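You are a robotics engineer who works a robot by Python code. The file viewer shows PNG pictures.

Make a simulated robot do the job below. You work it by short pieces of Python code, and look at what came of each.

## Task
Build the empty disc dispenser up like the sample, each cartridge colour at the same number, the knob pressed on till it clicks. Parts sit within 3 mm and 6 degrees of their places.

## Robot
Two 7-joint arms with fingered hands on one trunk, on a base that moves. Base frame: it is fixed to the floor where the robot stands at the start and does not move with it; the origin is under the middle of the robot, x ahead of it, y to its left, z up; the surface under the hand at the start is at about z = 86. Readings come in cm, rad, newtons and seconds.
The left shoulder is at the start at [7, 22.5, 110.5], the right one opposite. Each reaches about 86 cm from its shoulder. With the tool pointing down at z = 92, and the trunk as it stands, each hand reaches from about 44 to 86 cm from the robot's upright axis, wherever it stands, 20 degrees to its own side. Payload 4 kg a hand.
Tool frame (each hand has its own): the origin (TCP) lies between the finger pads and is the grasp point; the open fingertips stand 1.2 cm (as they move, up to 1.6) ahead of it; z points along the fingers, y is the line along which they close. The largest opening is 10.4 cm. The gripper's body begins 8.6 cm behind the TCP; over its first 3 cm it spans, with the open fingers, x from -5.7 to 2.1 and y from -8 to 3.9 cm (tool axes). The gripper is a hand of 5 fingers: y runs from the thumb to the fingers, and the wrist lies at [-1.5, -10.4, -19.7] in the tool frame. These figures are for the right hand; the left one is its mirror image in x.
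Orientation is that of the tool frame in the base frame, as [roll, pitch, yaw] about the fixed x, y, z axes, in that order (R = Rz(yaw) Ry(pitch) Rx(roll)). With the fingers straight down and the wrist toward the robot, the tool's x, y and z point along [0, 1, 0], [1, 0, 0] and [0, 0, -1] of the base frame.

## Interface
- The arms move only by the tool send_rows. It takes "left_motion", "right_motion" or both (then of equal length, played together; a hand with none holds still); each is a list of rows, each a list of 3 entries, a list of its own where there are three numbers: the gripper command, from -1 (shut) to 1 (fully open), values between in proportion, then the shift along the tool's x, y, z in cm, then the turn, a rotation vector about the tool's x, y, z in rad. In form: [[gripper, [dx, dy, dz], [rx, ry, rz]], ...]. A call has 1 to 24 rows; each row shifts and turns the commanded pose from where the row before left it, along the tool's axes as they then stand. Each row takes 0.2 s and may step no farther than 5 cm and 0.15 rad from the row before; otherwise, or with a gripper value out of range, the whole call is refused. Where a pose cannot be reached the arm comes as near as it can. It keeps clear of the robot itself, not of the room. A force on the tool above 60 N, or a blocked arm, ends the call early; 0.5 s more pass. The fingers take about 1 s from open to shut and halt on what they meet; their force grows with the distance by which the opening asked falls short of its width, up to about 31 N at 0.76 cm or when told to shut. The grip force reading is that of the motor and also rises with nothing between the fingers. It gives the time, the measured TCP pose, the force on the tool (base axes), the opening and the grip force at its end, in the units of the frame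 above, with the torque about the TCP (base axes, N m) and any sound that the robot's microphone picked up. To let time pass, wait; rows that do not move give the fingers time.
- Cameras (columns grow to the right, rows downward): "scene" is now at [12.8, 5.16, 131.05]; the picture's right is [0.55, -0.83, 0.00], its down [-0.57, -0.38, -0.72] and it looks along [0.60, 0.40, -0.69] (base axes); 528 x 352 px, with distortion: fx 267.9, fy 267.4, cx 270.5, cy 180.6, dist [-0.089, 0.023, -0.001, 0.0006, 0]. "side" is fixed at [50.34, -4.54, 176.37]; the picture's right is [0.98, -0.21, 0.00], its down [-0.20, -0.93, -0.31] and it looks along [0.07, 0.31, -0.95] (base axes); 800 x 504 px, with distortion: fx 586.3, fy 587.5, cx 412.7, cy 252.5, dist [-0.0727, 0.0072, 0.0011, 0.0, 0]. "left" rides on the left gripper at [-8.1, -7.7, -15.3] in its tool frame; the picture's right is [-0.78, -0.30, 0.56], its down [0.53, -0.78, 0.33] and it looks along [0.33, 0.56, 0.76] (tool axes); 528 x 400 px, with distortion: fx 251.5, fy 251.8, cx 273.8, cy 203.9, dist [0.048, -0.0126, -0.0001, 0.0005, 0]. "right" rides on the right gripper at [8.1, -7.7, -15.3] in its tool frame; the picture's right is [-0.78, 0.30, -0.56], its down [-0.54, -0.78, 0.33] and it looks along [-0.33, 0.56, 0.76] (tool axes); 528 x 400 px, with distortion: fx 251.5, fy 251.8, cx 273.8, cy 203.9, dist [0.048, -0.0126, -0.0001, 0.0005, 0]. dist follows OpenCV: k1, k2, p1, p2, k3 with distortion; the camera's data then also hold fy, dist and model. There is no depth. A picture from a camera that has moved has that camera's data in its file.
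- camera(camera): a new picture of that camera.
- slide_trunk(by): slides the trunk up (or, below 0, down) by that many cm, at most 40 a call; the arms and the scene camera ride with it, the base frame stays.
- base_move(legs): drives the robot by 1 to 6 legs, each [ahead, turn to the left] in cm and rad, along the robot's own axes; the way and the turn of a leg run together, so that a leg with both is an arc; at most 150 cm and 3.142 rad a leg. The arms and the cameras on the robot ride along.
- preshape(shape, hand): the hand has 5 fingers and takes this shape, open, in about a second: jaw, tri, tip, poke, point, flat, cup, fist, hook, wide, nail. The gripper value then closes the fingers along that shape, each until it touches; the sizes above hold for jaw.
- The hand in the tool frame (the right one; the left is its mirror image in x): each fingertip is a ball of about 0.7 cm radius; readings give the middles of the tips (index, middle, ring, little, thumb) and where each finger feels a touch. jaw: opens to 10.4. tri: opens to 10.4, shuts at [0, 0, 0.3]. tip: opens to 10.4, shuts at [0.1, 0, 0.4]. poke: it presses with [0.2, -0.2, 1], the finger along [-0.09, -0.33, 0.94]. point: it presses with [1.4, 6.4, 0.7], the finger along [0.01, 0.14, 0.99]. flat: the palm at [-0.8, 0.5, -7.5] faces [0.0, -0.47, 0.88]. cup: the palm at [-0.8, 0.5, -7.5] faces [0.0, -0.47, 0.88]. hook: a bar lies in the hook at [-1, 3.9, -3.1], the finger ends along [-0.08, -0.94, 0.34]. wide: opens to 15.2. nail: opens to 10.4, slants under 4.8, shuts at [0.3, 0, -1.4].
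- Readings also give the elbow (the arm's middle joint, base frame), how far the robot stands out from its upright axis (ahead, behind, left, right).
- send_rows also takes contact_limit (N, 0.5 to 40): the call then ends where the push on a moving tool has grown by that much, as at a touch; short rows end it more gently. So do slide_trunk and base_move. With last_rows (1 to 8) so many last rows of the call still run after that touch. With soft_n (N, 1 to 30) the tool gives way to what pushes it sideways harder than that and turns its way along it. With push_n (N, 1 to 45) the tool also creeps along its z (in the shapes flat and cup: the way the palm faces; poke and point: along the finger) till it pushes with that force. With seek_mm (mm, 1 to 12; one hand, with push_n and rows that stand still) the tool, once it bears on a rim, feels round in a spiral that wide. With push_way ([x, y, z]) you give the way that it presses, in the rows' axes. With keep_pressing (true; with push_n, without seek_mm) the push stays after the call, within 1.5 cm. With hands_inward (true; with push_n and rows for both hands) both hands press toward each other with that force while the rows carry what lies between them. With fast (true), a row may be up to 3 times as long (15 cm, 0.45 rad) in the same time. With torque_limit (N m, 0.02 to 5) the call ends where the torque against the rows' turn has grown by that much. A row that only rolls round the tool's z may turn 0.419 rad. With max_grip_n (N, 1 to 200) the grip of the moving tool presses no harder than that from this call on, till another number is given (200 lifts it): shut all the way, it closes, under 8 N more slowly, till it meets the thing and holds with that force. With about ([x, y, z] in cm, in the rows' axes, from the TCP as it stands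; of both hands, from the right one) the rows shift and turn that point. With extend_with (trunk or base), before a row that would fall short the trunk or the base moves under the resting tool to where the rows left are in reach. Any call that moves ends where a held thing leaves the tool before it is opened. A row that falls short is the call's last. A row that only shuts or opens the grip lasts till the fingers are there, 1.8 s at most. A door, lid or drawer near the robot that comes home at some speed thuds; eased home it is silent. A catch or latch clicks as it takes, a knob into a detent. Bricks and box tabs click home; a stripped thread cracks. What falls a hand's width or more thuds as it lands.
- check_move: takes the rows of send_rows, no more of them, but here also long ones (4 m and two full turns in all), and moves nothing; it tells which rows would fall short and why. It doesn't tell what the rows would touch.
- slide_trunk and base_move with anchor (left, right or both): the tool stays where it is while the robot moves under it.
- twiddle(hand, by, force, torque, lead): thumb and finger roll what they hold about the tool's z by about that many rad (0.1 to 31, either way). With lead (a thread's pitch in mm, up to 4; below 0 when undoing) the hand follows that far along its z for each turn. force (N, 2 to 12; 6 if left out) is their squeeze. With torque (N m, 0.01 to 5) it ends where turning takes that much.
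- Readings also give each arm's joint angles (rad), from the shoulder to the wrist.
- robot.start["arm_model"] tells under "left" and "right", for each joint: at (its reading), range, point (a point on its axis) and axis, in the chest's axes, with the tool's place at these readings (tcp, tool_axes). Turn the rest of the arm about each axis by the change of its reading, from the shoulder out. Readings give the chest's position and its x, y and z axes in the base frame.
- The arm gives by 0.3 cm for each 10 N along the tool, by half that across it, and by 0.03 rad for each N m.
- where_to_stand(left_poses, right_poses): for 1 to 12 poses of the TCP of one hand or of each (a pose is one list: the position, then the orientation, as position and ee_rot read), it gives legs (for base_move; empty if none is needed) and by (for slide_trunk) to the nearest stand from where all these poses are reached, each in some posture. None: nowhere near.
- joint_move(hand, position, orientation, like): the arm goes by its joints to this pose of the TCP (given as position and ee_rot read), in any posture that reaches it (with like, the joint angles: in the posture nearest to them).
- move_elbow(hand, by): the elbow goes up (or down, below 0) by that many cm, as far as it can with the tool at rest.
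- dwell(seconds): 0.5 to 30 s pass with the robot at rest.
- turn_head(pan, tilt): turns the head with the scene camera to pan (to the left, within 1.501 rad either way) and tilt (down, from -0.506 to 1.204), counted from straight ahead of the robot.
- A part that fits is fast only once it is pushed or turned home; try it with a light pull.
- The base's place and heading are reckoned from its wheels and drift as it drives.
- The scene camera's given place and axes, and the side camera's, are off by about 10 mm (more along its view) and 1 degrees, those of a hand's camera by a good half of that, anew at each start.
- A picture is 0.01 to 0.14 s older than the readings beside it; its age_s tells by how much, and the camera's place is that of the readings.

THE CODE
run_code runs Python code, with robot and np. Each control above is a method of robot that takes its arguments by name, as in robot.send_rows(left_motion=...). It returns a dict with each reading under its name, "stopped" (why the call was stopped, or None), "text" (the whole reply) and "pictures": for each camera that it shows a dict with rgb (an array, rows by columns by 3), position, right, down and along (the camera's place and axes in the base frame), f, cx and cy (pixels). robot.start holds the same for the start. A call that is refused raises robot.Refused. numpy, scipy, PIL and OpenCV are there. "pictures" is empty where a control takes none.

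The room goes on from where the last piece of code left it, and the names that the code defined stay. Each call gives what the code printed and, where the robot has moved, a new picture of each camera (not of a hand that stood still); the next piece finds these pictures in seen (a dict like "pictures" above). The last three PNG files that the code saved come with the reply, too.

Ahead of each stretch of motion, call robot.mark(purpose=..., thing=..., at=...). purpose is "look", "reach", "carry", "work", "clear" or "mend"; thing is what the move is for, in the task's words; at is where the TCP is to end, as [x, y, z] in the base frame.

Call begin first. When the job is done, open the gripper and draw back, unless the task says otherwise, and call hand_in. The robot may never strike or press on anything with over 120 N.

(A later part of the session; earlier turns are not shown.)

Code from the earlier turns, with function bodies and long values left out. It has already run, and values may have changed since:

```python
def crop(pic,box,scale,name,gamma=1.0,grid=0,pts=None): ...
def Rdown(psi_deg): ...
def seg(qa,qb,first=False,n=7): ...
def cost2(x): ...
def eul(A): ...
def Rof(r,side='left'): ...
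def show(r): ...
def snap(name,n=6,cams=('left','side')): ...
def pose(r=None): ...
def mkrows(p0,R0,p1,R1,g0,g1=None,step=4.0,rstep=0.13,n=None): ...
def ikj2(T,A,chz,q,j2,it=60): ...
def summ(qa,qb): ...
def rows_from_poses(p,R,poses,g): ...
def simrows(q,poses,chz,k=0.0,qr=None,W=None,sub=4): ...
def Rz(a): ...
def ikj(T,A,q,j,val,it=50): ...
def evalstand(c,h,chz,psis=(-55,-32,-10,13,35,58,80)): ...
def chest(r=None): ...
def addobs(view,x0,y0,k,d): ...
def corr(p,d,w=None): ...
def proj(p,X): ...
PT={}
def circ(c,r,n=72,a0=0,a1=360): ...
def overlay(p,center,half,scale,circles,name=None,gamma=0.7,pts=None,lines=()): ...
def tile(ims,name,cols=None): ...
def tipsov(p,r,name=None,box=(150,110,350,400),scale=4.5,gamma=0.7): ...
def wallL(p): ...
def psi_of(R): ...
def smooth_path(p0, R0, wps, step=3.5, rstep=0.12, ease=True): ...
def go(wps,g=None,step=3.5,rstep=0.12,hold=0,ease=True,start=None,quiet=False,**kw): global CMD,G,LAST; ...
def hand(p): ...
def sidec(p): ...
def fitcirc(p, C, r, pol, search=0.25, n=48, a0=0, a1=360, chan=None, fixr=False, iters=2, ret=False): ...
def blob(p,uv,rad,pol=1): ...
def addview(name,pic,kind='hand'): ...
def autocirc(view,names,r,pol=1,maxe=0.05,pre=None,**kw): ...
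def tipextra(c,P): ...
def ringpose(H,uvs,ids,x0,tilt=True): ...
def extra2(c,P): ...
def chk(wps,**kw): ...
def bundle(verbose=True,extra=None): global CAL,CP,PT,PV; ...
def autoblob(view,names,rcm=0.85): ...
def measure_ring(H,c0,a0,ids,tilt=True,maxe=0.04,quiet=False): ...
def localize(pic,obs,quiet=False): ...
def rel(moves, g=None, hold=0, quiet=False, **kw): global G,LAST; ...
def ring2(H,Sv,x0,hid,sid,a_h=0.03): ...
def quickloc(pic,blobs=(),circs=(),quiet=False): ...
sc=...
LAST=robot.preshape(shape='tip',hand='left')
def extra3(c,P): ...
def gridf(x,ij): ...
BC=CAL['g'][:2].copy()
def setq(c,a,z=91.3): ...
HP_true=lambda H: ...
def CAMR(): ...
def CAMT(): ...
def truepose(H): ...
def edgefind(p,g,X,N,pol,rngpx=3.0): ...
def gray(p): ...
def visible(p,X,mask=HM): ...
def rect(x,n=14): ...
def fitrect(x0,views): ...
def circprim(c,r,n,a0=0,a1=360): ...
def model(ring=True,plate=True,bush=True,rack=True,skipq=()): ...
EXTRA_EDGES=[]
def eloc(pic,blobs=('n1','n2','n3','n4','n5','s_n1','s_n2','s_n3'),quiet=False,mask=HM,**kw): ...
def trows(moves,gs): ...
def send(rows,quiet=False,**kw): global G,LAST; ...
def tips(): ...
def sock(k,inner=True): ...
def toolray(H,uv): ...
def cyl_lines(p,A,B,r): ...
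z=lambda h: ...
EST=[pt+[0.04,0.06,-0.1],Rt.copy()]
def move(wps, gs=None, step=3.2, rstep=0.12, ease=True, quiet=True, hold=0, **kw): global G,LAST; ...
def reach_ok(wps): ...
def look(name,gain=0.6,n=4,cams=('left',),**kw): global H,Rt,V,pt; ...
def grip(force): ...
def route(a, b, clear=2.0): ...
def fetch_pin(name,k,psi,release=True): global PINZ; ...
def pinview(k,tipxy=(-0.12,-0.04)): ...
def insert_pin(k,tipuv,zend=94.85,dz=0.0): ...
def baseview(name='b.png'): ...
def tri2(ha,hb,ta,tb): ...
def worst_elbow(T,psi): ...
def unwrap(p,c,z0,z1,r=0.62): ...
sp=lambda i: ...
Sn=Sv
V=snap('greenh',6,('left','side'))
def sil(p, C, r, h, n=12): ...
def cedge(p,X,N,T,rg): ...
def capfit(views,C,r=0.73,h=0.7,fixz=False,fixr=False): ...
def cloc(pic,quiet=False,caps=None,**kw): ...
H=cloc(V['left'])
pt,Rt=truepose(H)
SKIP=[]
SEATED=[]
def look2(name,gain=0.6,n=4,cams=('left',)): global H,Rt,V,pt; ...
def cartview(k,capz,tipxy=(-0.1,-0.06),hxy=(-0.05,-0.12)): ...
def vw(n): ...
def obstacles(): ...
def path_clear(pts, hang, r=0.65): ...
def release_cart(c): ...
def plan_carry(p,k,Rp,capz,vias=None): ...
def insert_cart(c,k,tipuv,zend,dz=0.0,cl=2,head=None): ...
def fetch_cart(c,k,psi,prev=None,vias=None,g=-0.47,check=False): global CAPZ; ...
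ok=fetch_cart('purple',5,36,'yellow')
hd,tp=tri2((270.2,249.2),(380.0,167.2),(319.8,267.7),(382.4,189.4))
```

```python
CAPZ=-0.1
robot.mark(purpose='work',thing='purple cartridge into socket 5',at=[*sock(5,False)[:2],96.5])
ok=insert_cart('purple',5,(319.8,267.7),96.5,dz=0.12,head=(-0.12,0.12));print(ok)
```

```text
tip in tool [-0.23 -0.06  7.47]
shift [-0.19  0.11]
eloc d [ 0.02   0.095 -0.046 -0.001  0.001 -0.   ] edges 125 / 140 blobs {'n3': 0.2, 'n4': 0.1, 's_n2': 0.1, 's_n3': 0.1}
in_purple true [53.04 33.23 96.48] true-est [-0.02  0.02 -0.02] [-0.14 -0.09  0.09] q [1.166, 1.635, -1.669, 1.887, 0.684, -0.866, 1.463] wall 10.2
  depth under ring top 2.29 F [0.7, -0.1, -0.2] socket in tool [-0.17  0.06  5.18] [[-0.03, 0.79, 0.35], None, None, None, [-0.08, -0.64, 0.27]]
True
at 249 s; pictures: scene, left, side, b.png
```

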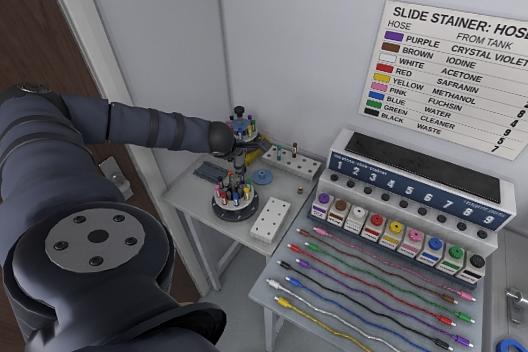

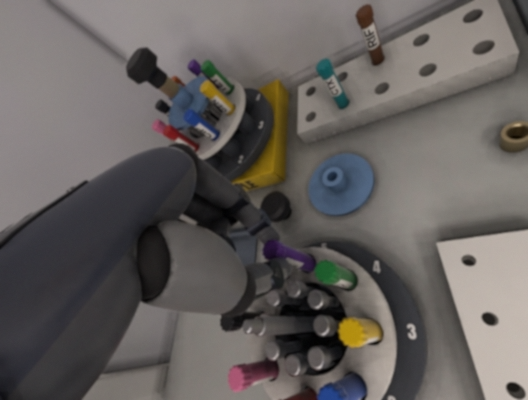

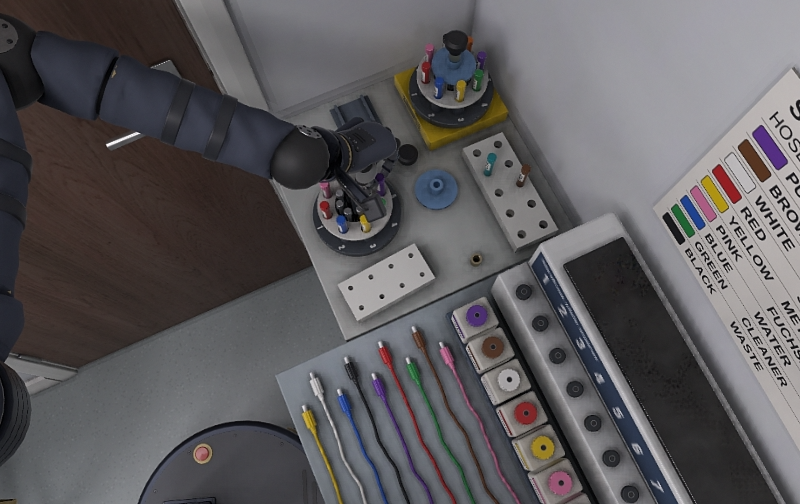

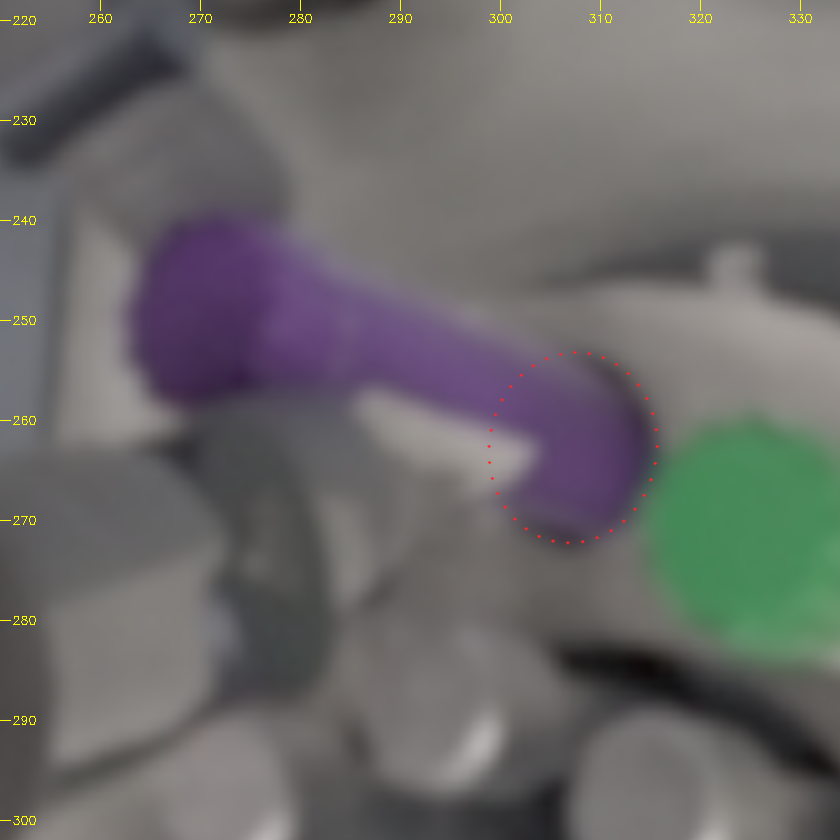

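```python
def HV(n,**kw): return eloc(vw(n)['left'],quiet=True,skipq=SKIP,**kw)
Hs={n:HV(n) for n in ('in_green','greens','in_black','blacks','in_red','reds','in_pink','pinks','oranges','in_orange','purples','in_purple','in_yellow')}
SC=np.r_[sc[:2],0];print(sc)
tile([overlay(Hs[n],SC+[0,0,99],52,6,[],None,0.6) for n in ('in_green','in_black','in_purple')],'a.png')
tile([overlay(Hs[n],PT['plate']-[0,0,1],40,7.5,[(PT['plate'],0.51),(PT['plate'],1.0),(np.r_[PT['plate'][:2],86.5],3.45)],None,0.6) for n in ('in_green','in_black','in_purple')]+[overlay(Hs[n],np.r_[58.3,41,88],25,12,[],None,0.45) for n in ('in_red','in_black','purples')],'b.png',3)
```

```text
[ 68.81008154  50.09297922 180.24643146]
at 249 s; pictures: a.png, b.png
```

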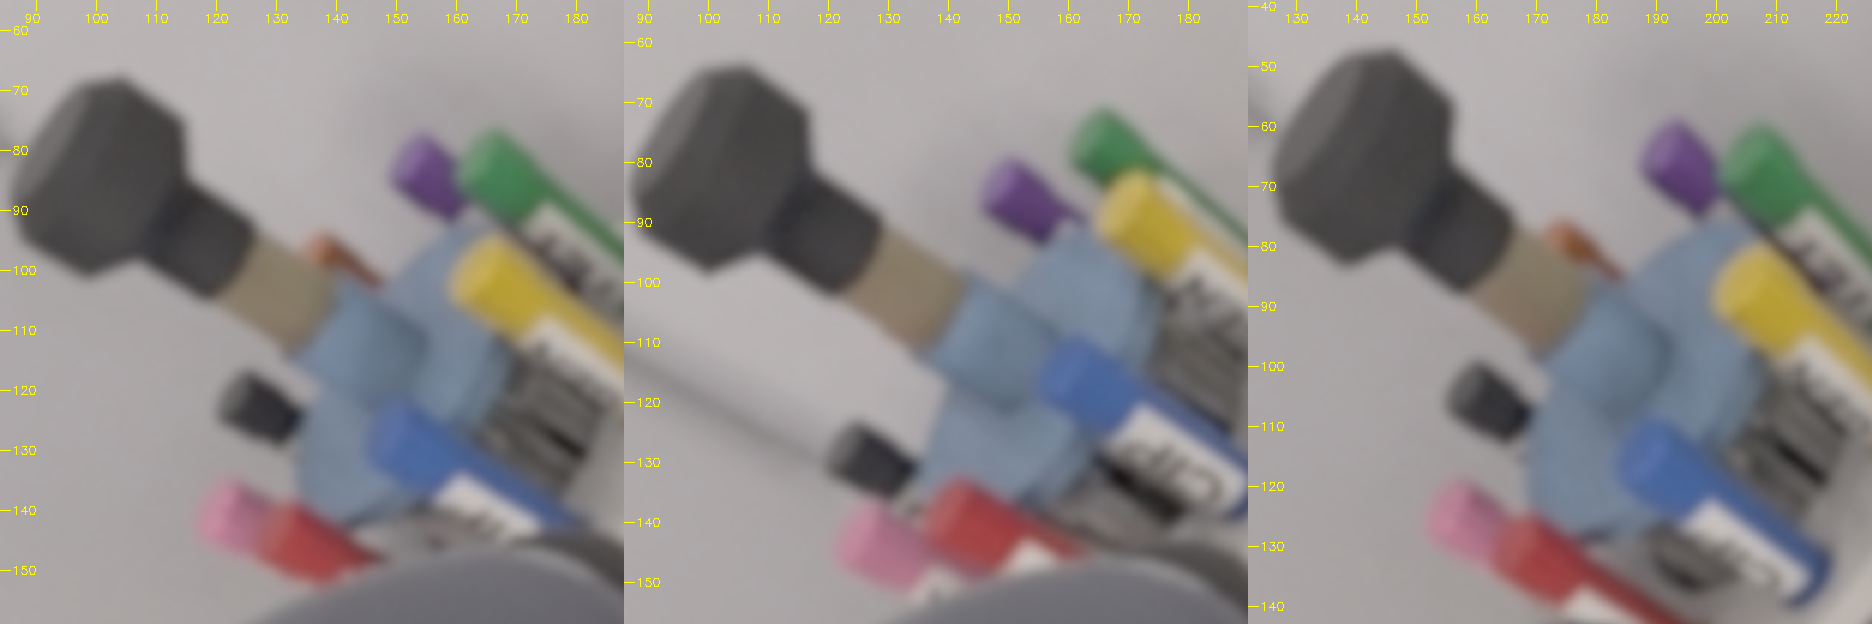

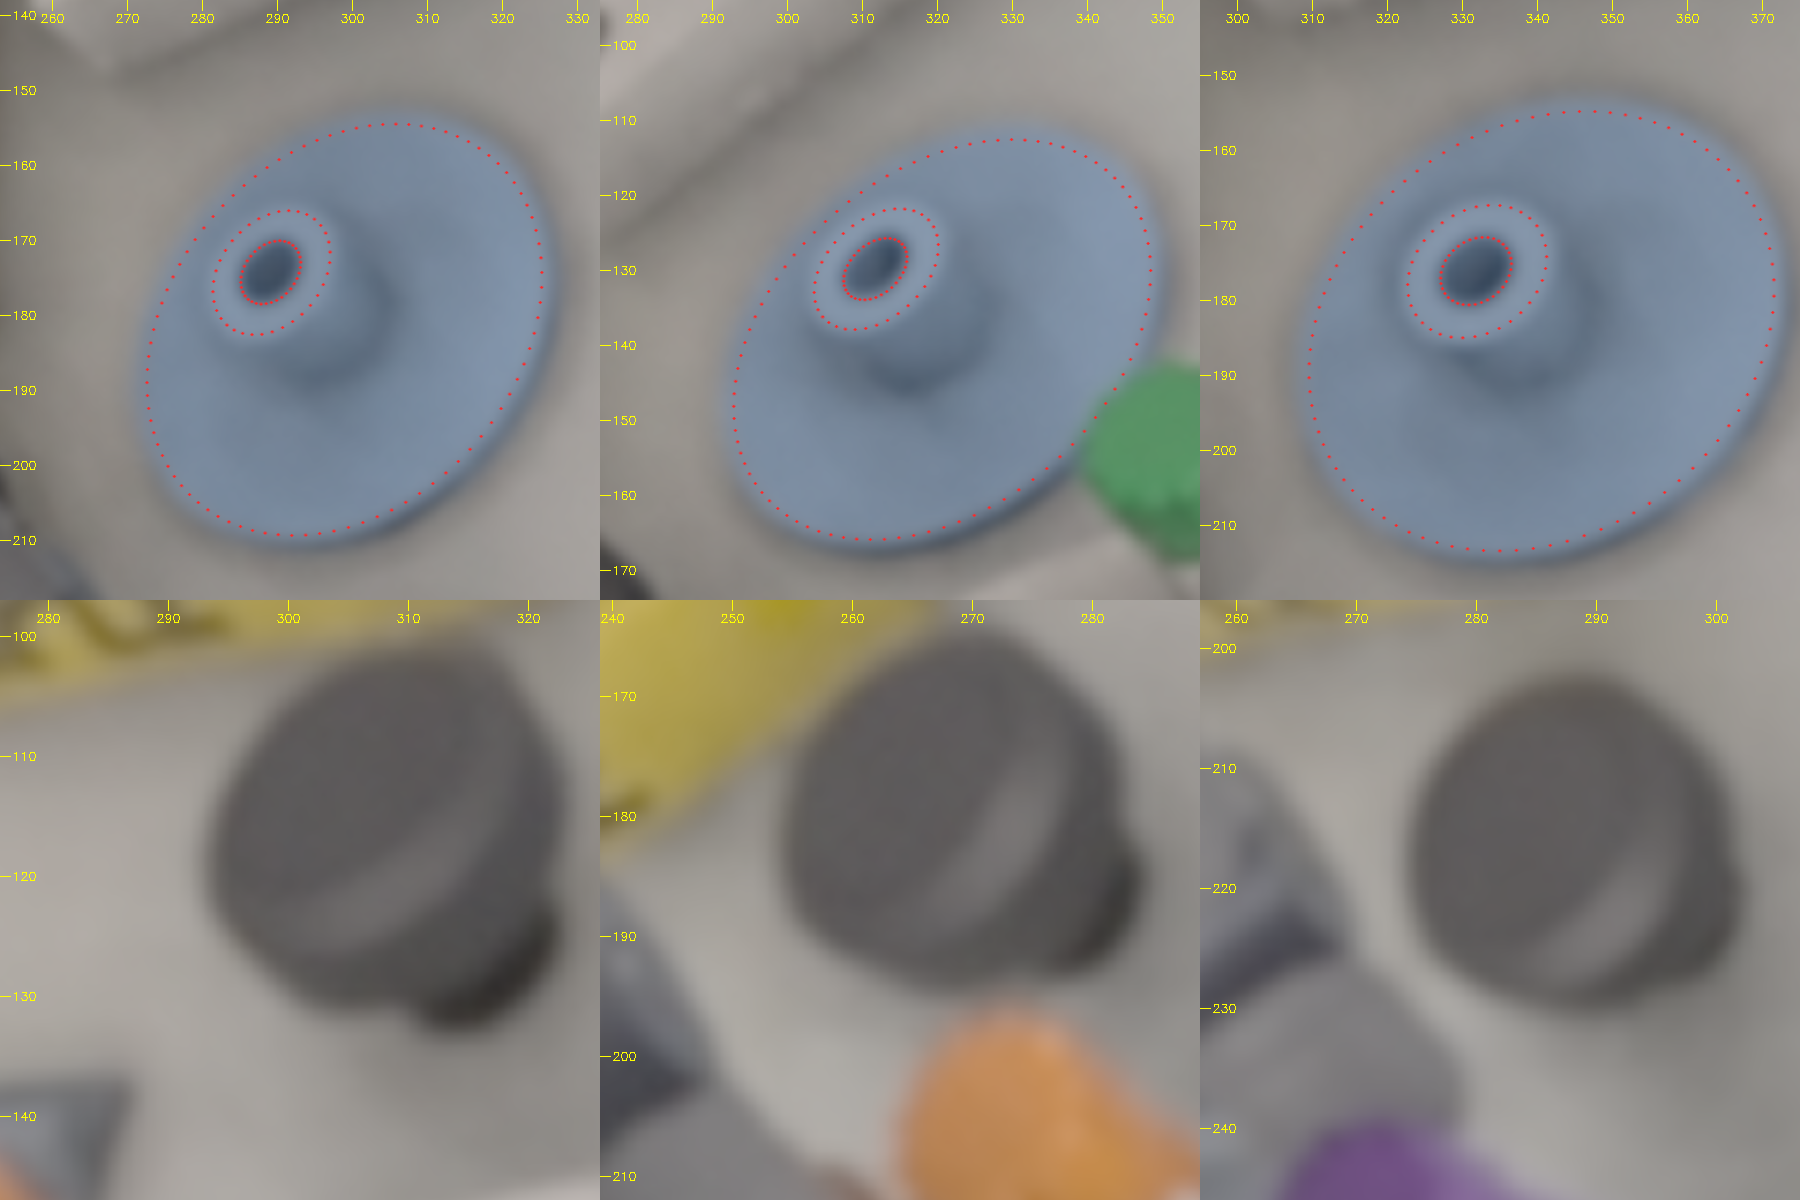

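```python
Sp=sidec(vw('purples')['side']);Sy=sidec(vw('blues')['side']);Spk=sidec(vw('pinks')['side']);Sb=sidec(vw('blacks')['side'])
Hs['yellows']=HV('yellows');Hs['blues']=HV('blues')
use={1:[Hs['pinks'],Hs['yellows'],Hs['in_yellow'],Sp,Spk],2:[Hs['yellows'],Hs['purples'],Sp],3:[Hs['purples'],Hs['in_purple'],Sp],4:[Hs['in_orange'],Hs['in_black'],Hs['in_red'],Hs['purples'],Spk],6:[Hs['in_black'],Hs['reds'],Hs['in_red'],Hs['pinks'],Spk],7:[Hs['reds'],Hs['in_red'],Hs['purples']],8:[Hs['yellows'],Hs['in_yellow'],Hs['purples'],Hs['in_purple'],Sp]}
for k,vs in use.items():
    x,e,n=capfit(vs,sock(k,False)+[0,0,95.1],r=0.7);d=x[:2]-BC;print(k,x.round(2),'R',np.linalg.norm(d).round(2),'off',(x[:2]-sock(k,False)[:2]).round(2),round(e,2),n)
for n in ('in_green','in_black','in_purple'):
    print(n,fitcirc(Hs[n],np.r_[PT['plate'][:2],86.5],3.6,1,chan=(1,0,-1)))
ims=[]
for n in ('oranges','in_orange','purples','in_purple','in_red','in_black'):
    ims.append(overlay(Hs[n],np.r_[BC,97.5],20,15,[(np.r_[BC,98.45],0.3),(np.r_[BC,97.45],0.45)],None,0.9))
tile(ims,'a.png',3)
```

```text
1 [44.21 31.02 95.24  0.7 ] R 4.63 off [-0.01 -0.08] 0.17 80
2 [46.24 28.21 95.26  0.69] R 4.62 off [-0.01 -0.01] 0.18 37
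3 [49.73 27.66 95.11  0.7 ] R 4.56 off [0.01 0.04] 0.18 48
4 [52.63 29.7  95.23  0.7 ] R 4.61 off [0.03 0.05] 0.22 80
6 [51.16 35.91 95.39  0.7 ] R 4.52 off [-0.01 -0.09] 0.21 80
7 [47.7  36.58 95.29  0.68] R 4.58 off [-0.   -0.02] 0.14 45
8 [44.78 34.55 95.25  0.71] R 4.63 off [-0.04 -0.01] 0.19 80
in_green (array([62.52291823, 33.82270616, 86.5       ]), np.float64(3.6633276234271683), 0.050564834663401975)
in_black (array([62.55429151, 33.82837589, 86.5       ]), np.float64(3.6589268191883098), 0.05559840793404512)
in_purple (array([62.5118051 , 33.82863933, 86.5       ]), np.float64(3.6406699557413345), 0.03987453591474989)
at 249 s; pictures: a.png
```

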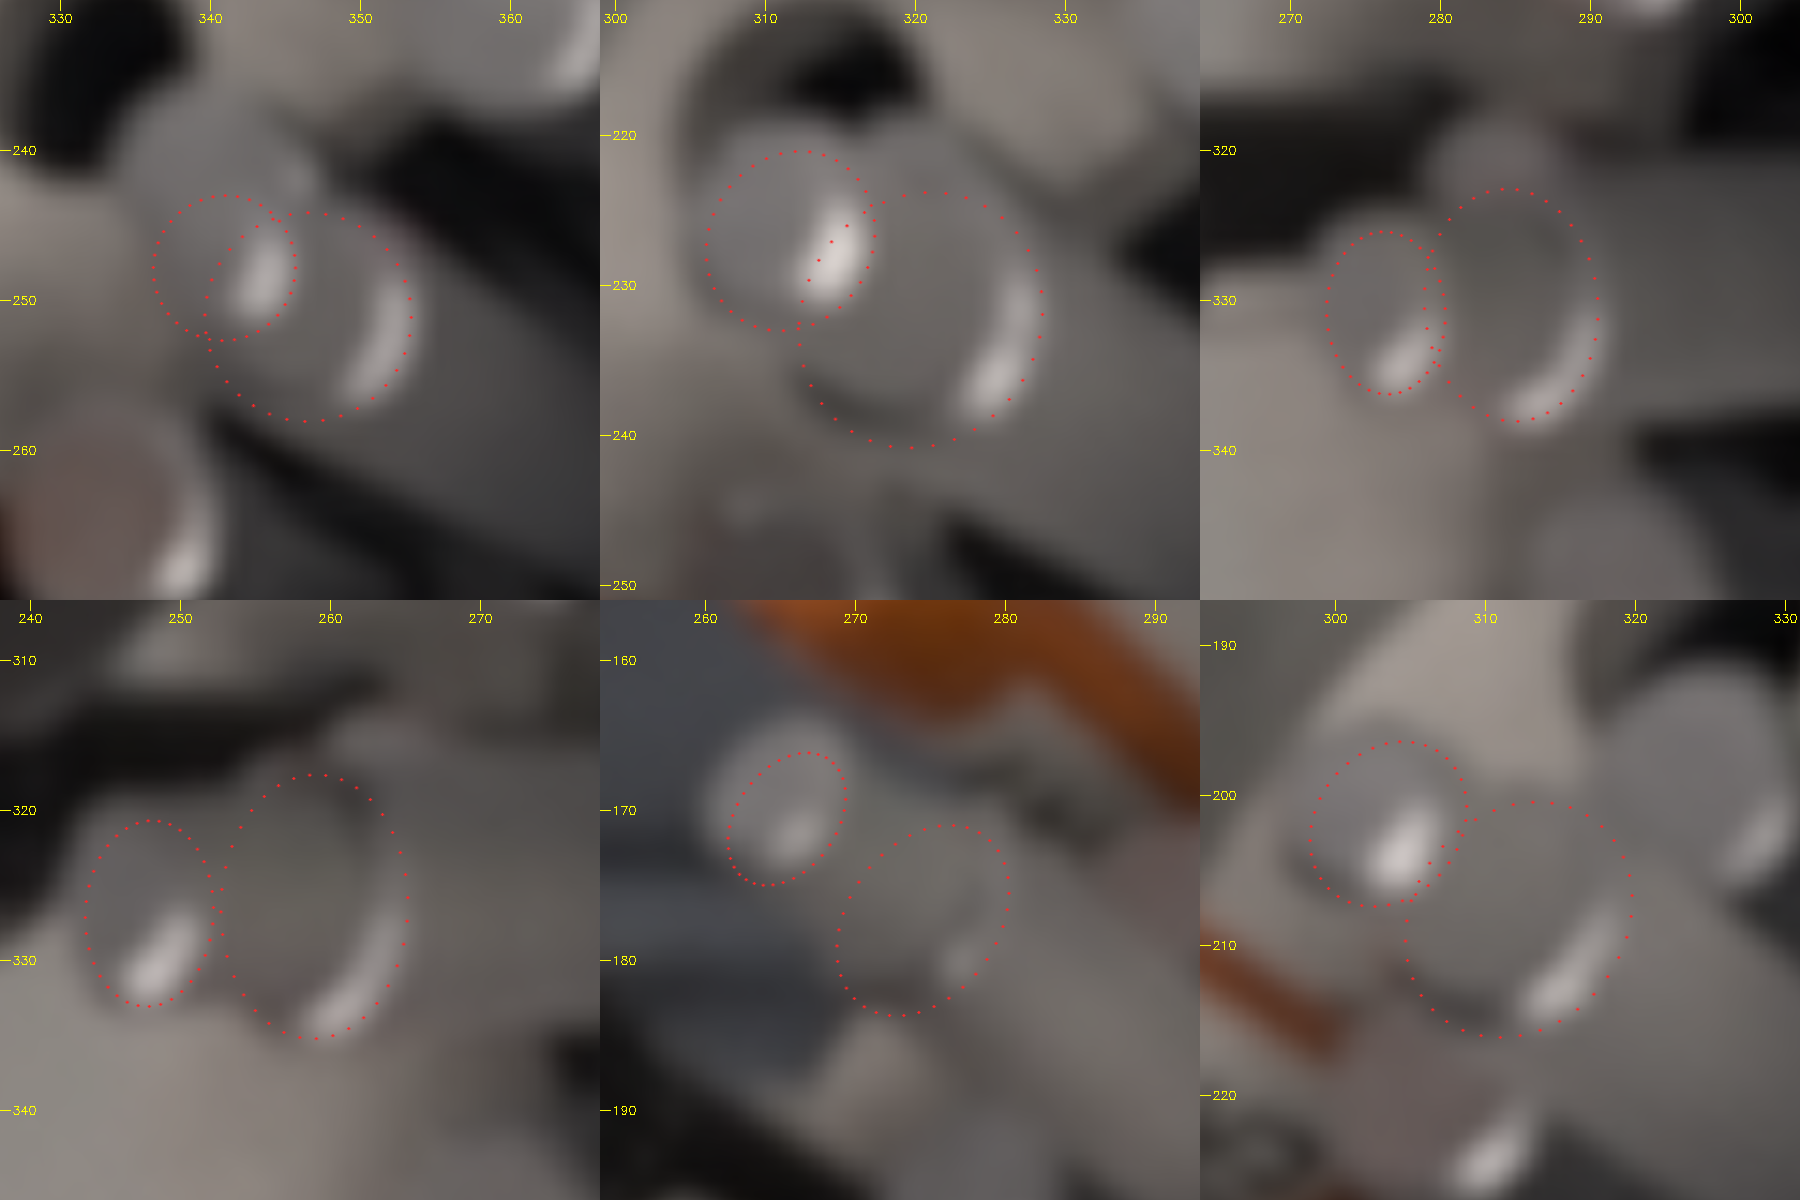

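```python
p,R=EST;robot.mark(purpose='clear',thing='purple cartridge',at=[p[0],p[1],98.6])
send([[-0.63,[0,0,0],[0,0,0]],[-0.57,[0,0,0],[0,0,0]]],quiet=True)
ok=move([(p+[0,0,1.0],R),(np.r_[p[:2]+[0.2,0],98.6],R)],ease=False)
SEATED.append(5);SKIP.append('q5')
HUBT=np.array([-0.08,-0.06,-0.2]);Rp=Rdown(20);Tg=PT['plate']-Rp@HUBT
robot.mark(purpose='reach',thing='blue plate',at=Tg.tolist())
wps=[(np.r_[58.5,33.6,98.8],Rdown(27)),(np.r_[Tg[:2]-[0.6,0],96.5],Rdown(21)),(Tg+[0,0,4.5],Rp),(Tg+[0,0,1.6],Rp),(Tg+[0,0,0.1],Rp)]
if ok and reach_ok(wps):ok=move(wps,[-0.4,-0.26,None,None,None],quiet=False)
look('plateg',0.5,6,('left','side'),skipq=SKIP);print('hub in tool',(Rt.T@(PT['plate']-pt)).round(2))
overlay(H,(285,255),70,7,[(PT['plate'],0.51),(PT['plate'],1.1),(np.r_[PT['plate'][:2],86.5],3.6)],'a.png',0.6);
```

```text
t 257.5 stopped None pos [62.39, 34.15, 88.28] rot [3.139, -0.001, 1.921] F [0.3, -0.1, -0.2] T [0.01, -0.01, -0.04] open 3.67 grip 0.0
  q [1.091, 1.302, -1.723, 1.356, 0.843, -0.476, 1.107] elbow [26.91, 34.29, 126.16] wall 15.2 chest [4.78, -17.12, 131.29]
eloc d [ 0.025 -0.045  0.08  -0.     0.001  0.   ] edges 53 / 83 blobs {'n5': 0.2}
plateg true [62.43 34.06 88.3 ] true-est [-0.11  0.13  0.05] [ 0.25 -0.02  0.07] q [1.091, 1.302, -1.723, 1.356, 0.843, -0.476, 1.107] wall 15.2
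hub in tool [-0.24 -0.   -0.05]
at 257 s; pictures: scene, left, side, a.png
```

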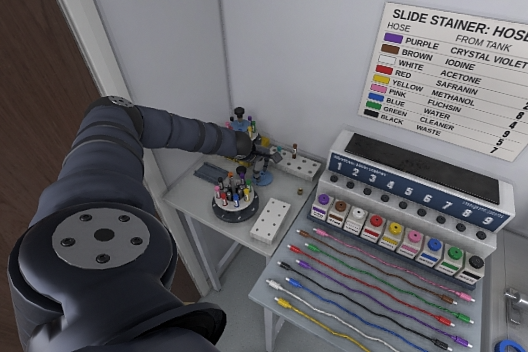

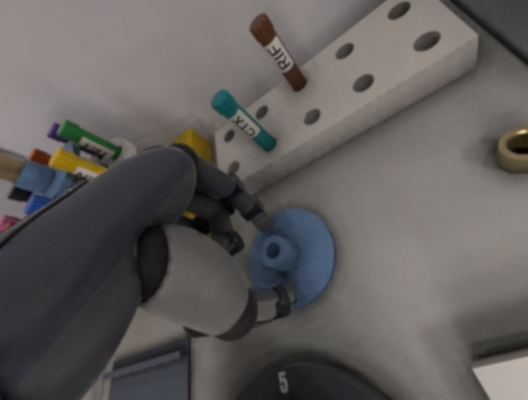

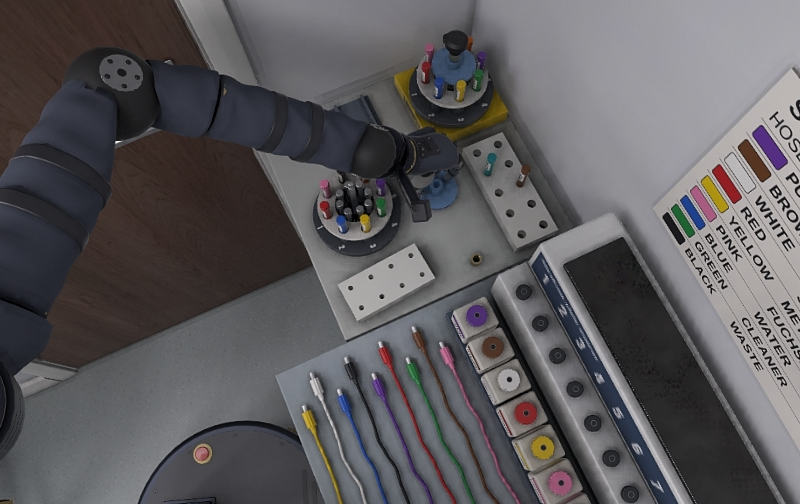

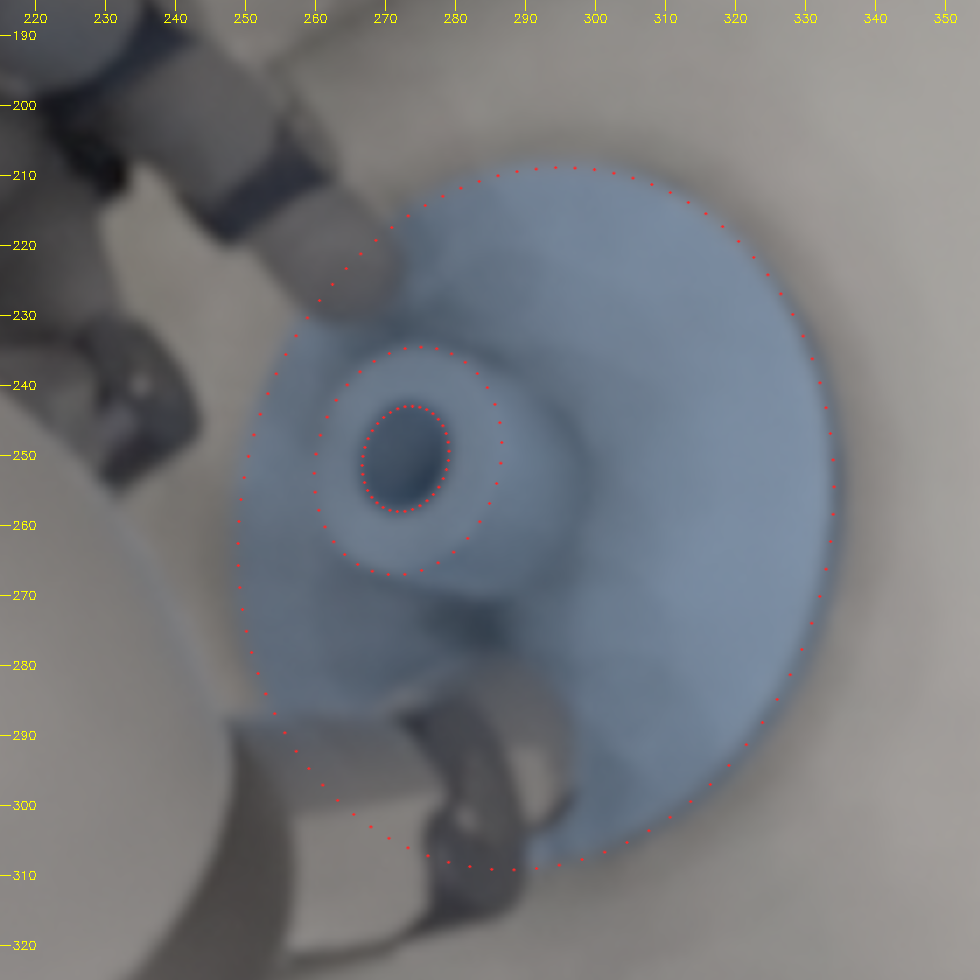

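```python
p,R=EST
move([(p+Rt@[-0.14,0.02,0.14],R)],[-0.36],ease=False)
ok=grip(7)
p,R=EST;Ts=np.r_[BC,0]-Rp@[-0.1,-0.03,0]
robot.mark(purpose='carry',thing='blue plate onto the post',at=[Ts[0],Ts[1],96])
wps=[(p+[0,0,1],R),(p+[0,0,3.5],R),(np.r_[p[:2]-[0.8,0.1],96.5],Rp),(np.r_[p[:2]-[2.8,0.3],100.2],Rp),(np.r_[p[:2]-[6,0.7],102.2],Rp),(Ts+[1.2,0.1,102.2],Rp),(Ts+[0,0,101.4],Rp)]
if ok and reach_ok(wps):ok=move(wps,quiet=False)
look('plates',0.6,6,('left','side'),skipq=SKIP,plate=False);print(LAST.get('left_touch'))
hub=pt+Rt@[-0.1,-0.03,-0.2];disc=pt+Rt@[-0.1,-0.03,1.66];Sv=sidec(V['side']);cs=[(hub,0.51),(hub,1.1),(disc,3.6)]
tile([overlay(H,(290,258),60,7.5,cs,None,0.6),overlay(Sv,disc,40,11.25,cs,None,0.6)],'a.png')
```

```text
grip 1.9 6.7 [[0.01, 0.97, 0.38], None, None, None, [0.01, -1.04, 0.21]] [0.06, -0.02, -0.27]
t 262.4 stopped None pos [48.76, 32.25, 101.43] rot [3.137, -0.003, 1.922] F [0.3, -0.7, 0.8] T [0.01, -0.02, -0.02] open 1.83 grip 6.7
  q [1.299, 1.864, -1.702, 2.051, 0.864, -0.744, 1.018] elbow [10.41, 37.1, 132.82] wall 8.7 chest [4.66, -17.26, 131.13]
eloc d [ 0.048 -0.022  0.024 -0.001  0.    -0.002] edges 146 / 155 blobs {'n2': 0.3, 'n3': 0.2, 's_n3': 0.4}
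plates true [ 48.68  32.16 101.44] true-est [-0.03 -0.05  0.04] [ 0.26 -0.03  0.08] q [1.299, 1.864, -1.702, 2.051, 0.864, -0.744, 1.018] wall 8.7
[[-0.05, 1.01, 0.39], None, None, None, [-0.02, -1.02, 0.34]]
at 262 s; pictures: scene, left, side, a.png
```

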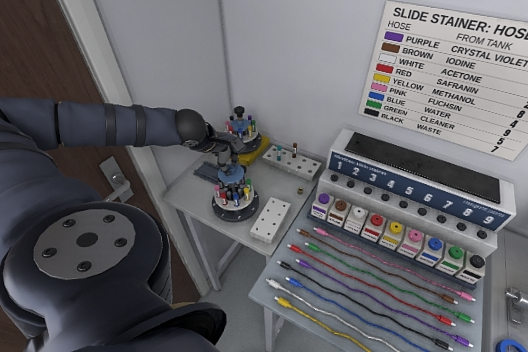

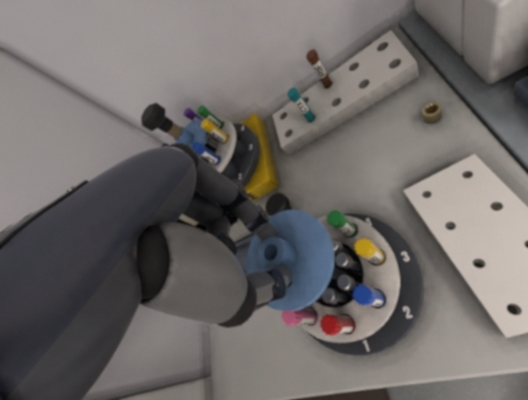

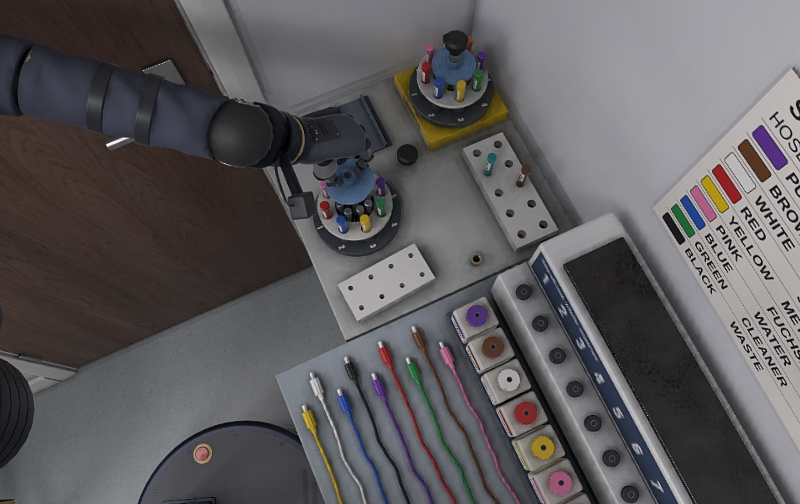

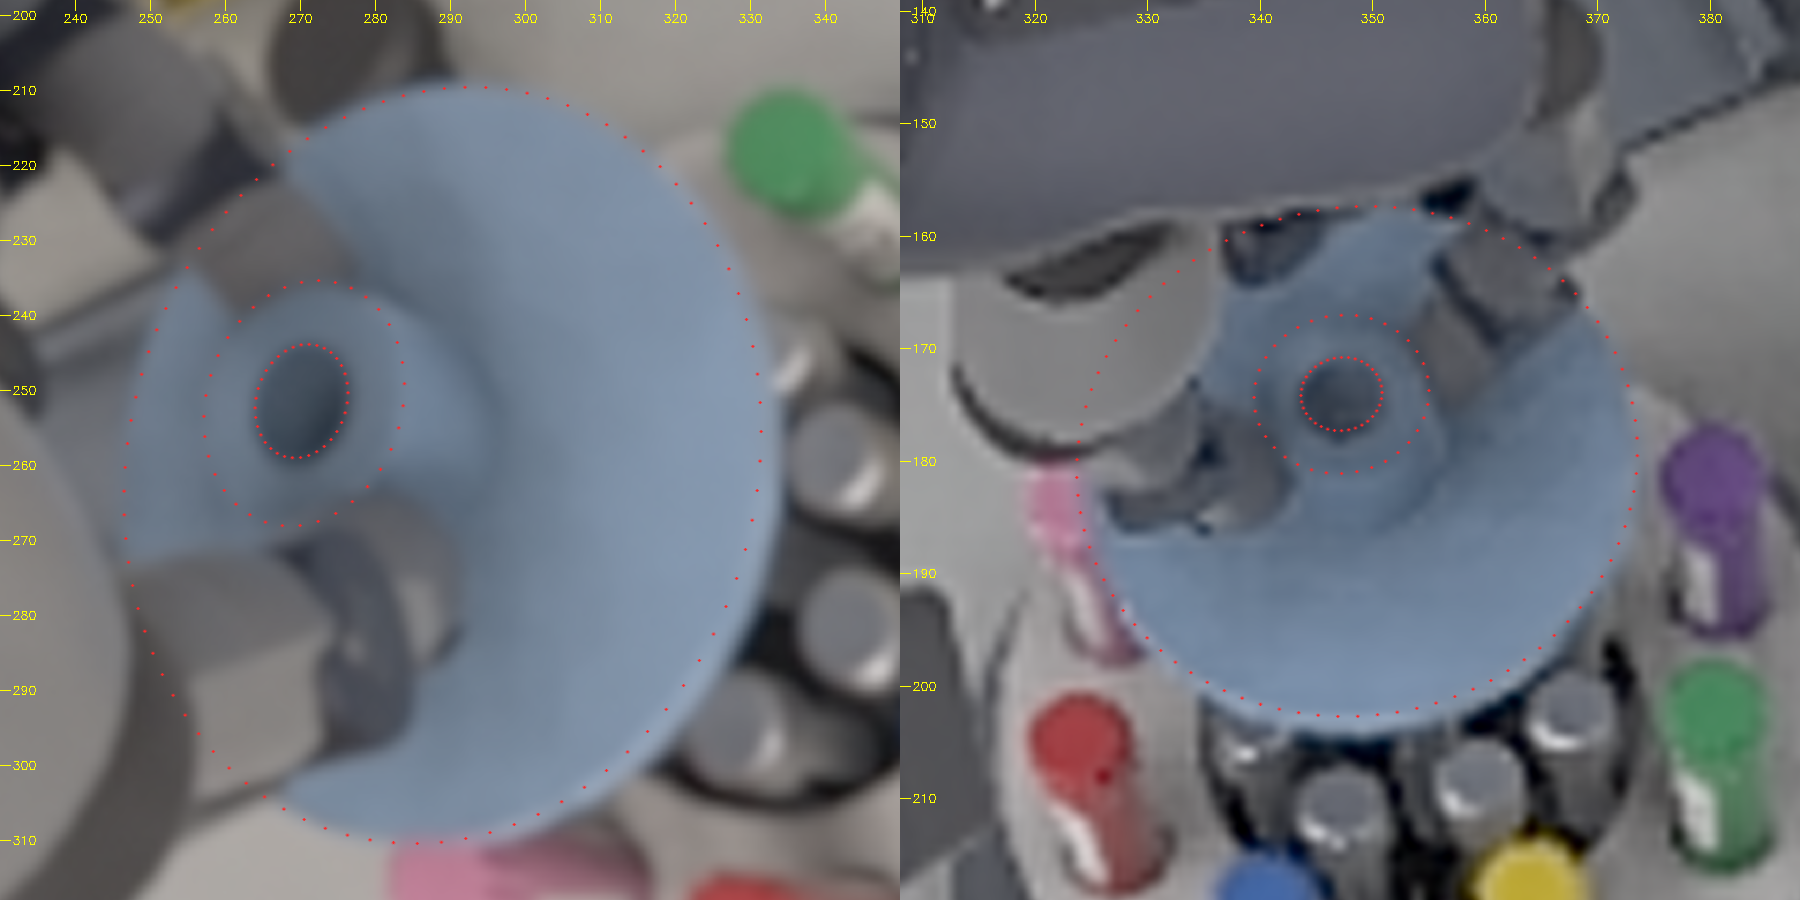

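```python
p,R=EST;T=np.r_[BC,0]-R@[-0.11,-0.03,0];T[2]=0
robot.mark(purpose='work',thing='blue plate down the post',at=[T[0],T[1],95.9])
wps=[(T+[0,0,z],R) for z in (100.85,100.35,99.8,99.2,97.6,97.0,95.95)]
ok=move(wps,step=0.9,ease=False,contact_limit=2,quiet=False)
look('platein',0.6,6,('left','side'),skipq=SKIP,plate=False);print(LAST.get('left_touch'),(Rt.T@(np.r_[BC,96]-pt)).round(2))
hub=pt+Rt@[-0.1,-0.03,-0.2];disc=pt+Rt@[-0.1,-0.03,1.66];Sv=sidec(V['side']);cs=[(hub,0.51),(hub,1.1),(disc,3.6)]
tile([overlay(H,(285,255),75,6,cs,None,0.6),overlay(Sv,disc,45,10,cs,None,0.6)],'a.png')
```

```text
t 265.1 stopped None pos [48.93, 32.3, 95.93] rot [3.141, -0.005, 1.92] F [-1.1, 0.2, 0.0] T [0.03, 0.02, 0.03] open 1.7 grip 7.0
  q [1.26, 1.778, -1.834, 1.976, 0.665, -0.635, 1.211] elbow [12.99, 37.18, 131.88] wall 9.2 chest [4.65, -17.27, 131.13]
eloc d [-0.01  -0.034  0.072  0.    -0.    -0.001] edges 138 / 151 blobs {'n2': 0.3, 'n3': 0.1, 's_n3': 0.3}
platein true [48.78 32.2  96.  ] true-est [ 0.08 -0.03  0.05] [0.11 0.06 0.02] q [1.26, 1.778, -1.834, 1.976, 0.665, -0.635, 1.211] wall 9.2
[[-0.14, 1.03, 0.43], None, None, None, [-0.12, -0.96, 0.27]] [-0.06 -0.1  -0.  ]
at 265 s; pictures: scene, left, side, a.png
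```

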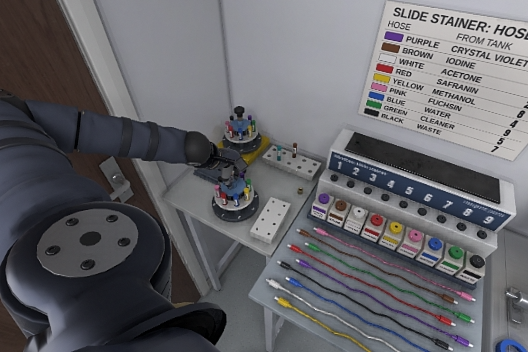

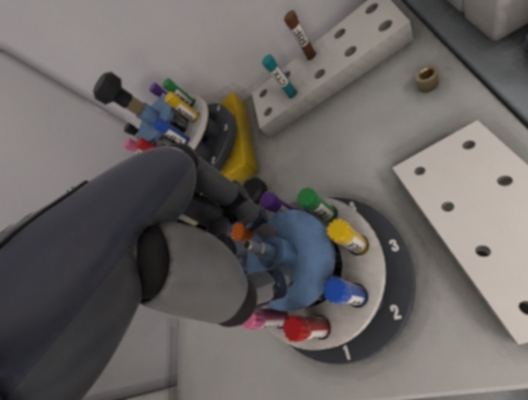

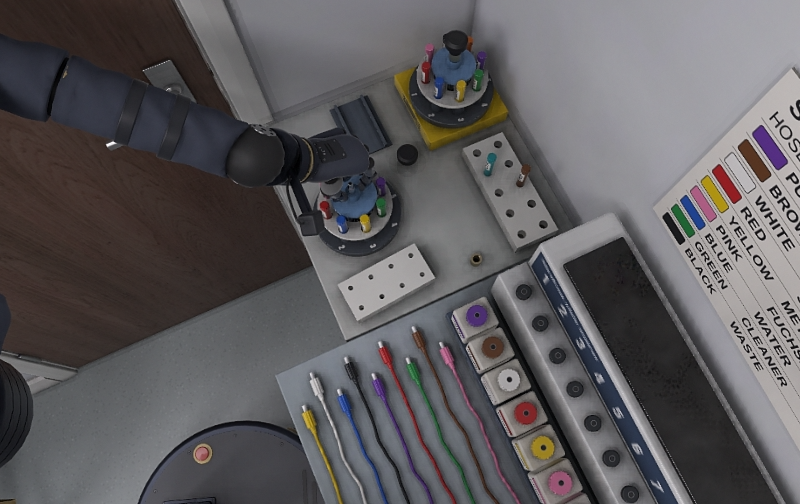

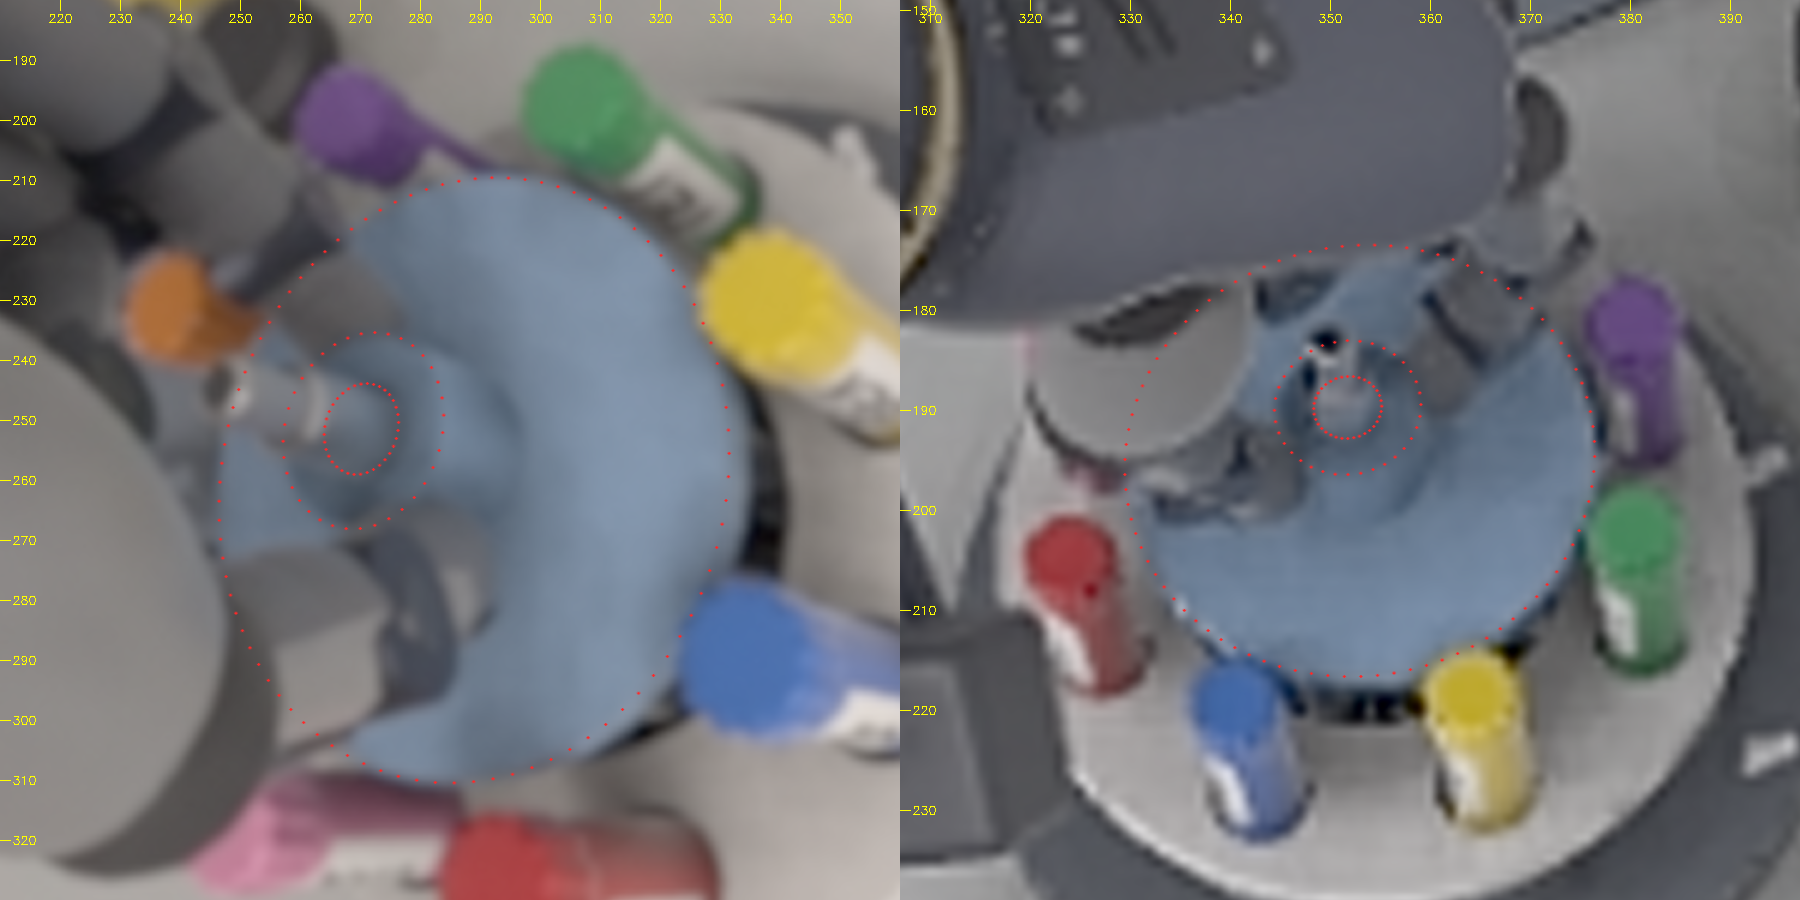

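```python
Hy=Hs['in_yellow'];Hb=Hs['blues']
tile([crop(Hy,(300,0,528,200),4,None,0.6,20),crop(Sn,(430,220,580,352),6,None,0.7,20)],'a.png')
tile([overlay(h,PT['bush']-[0,0,0.8],20,15,[(PT['bush'],0.53),(PT['bush'],0.85),(np.r_[PT['bush'][:2],86.0],0.85)],None,0.6) for h in (H,Hs['in_green'],Hs['in_black'])],'b.png')
```

```text
at 265 s; pictures: a.png, b.png
```

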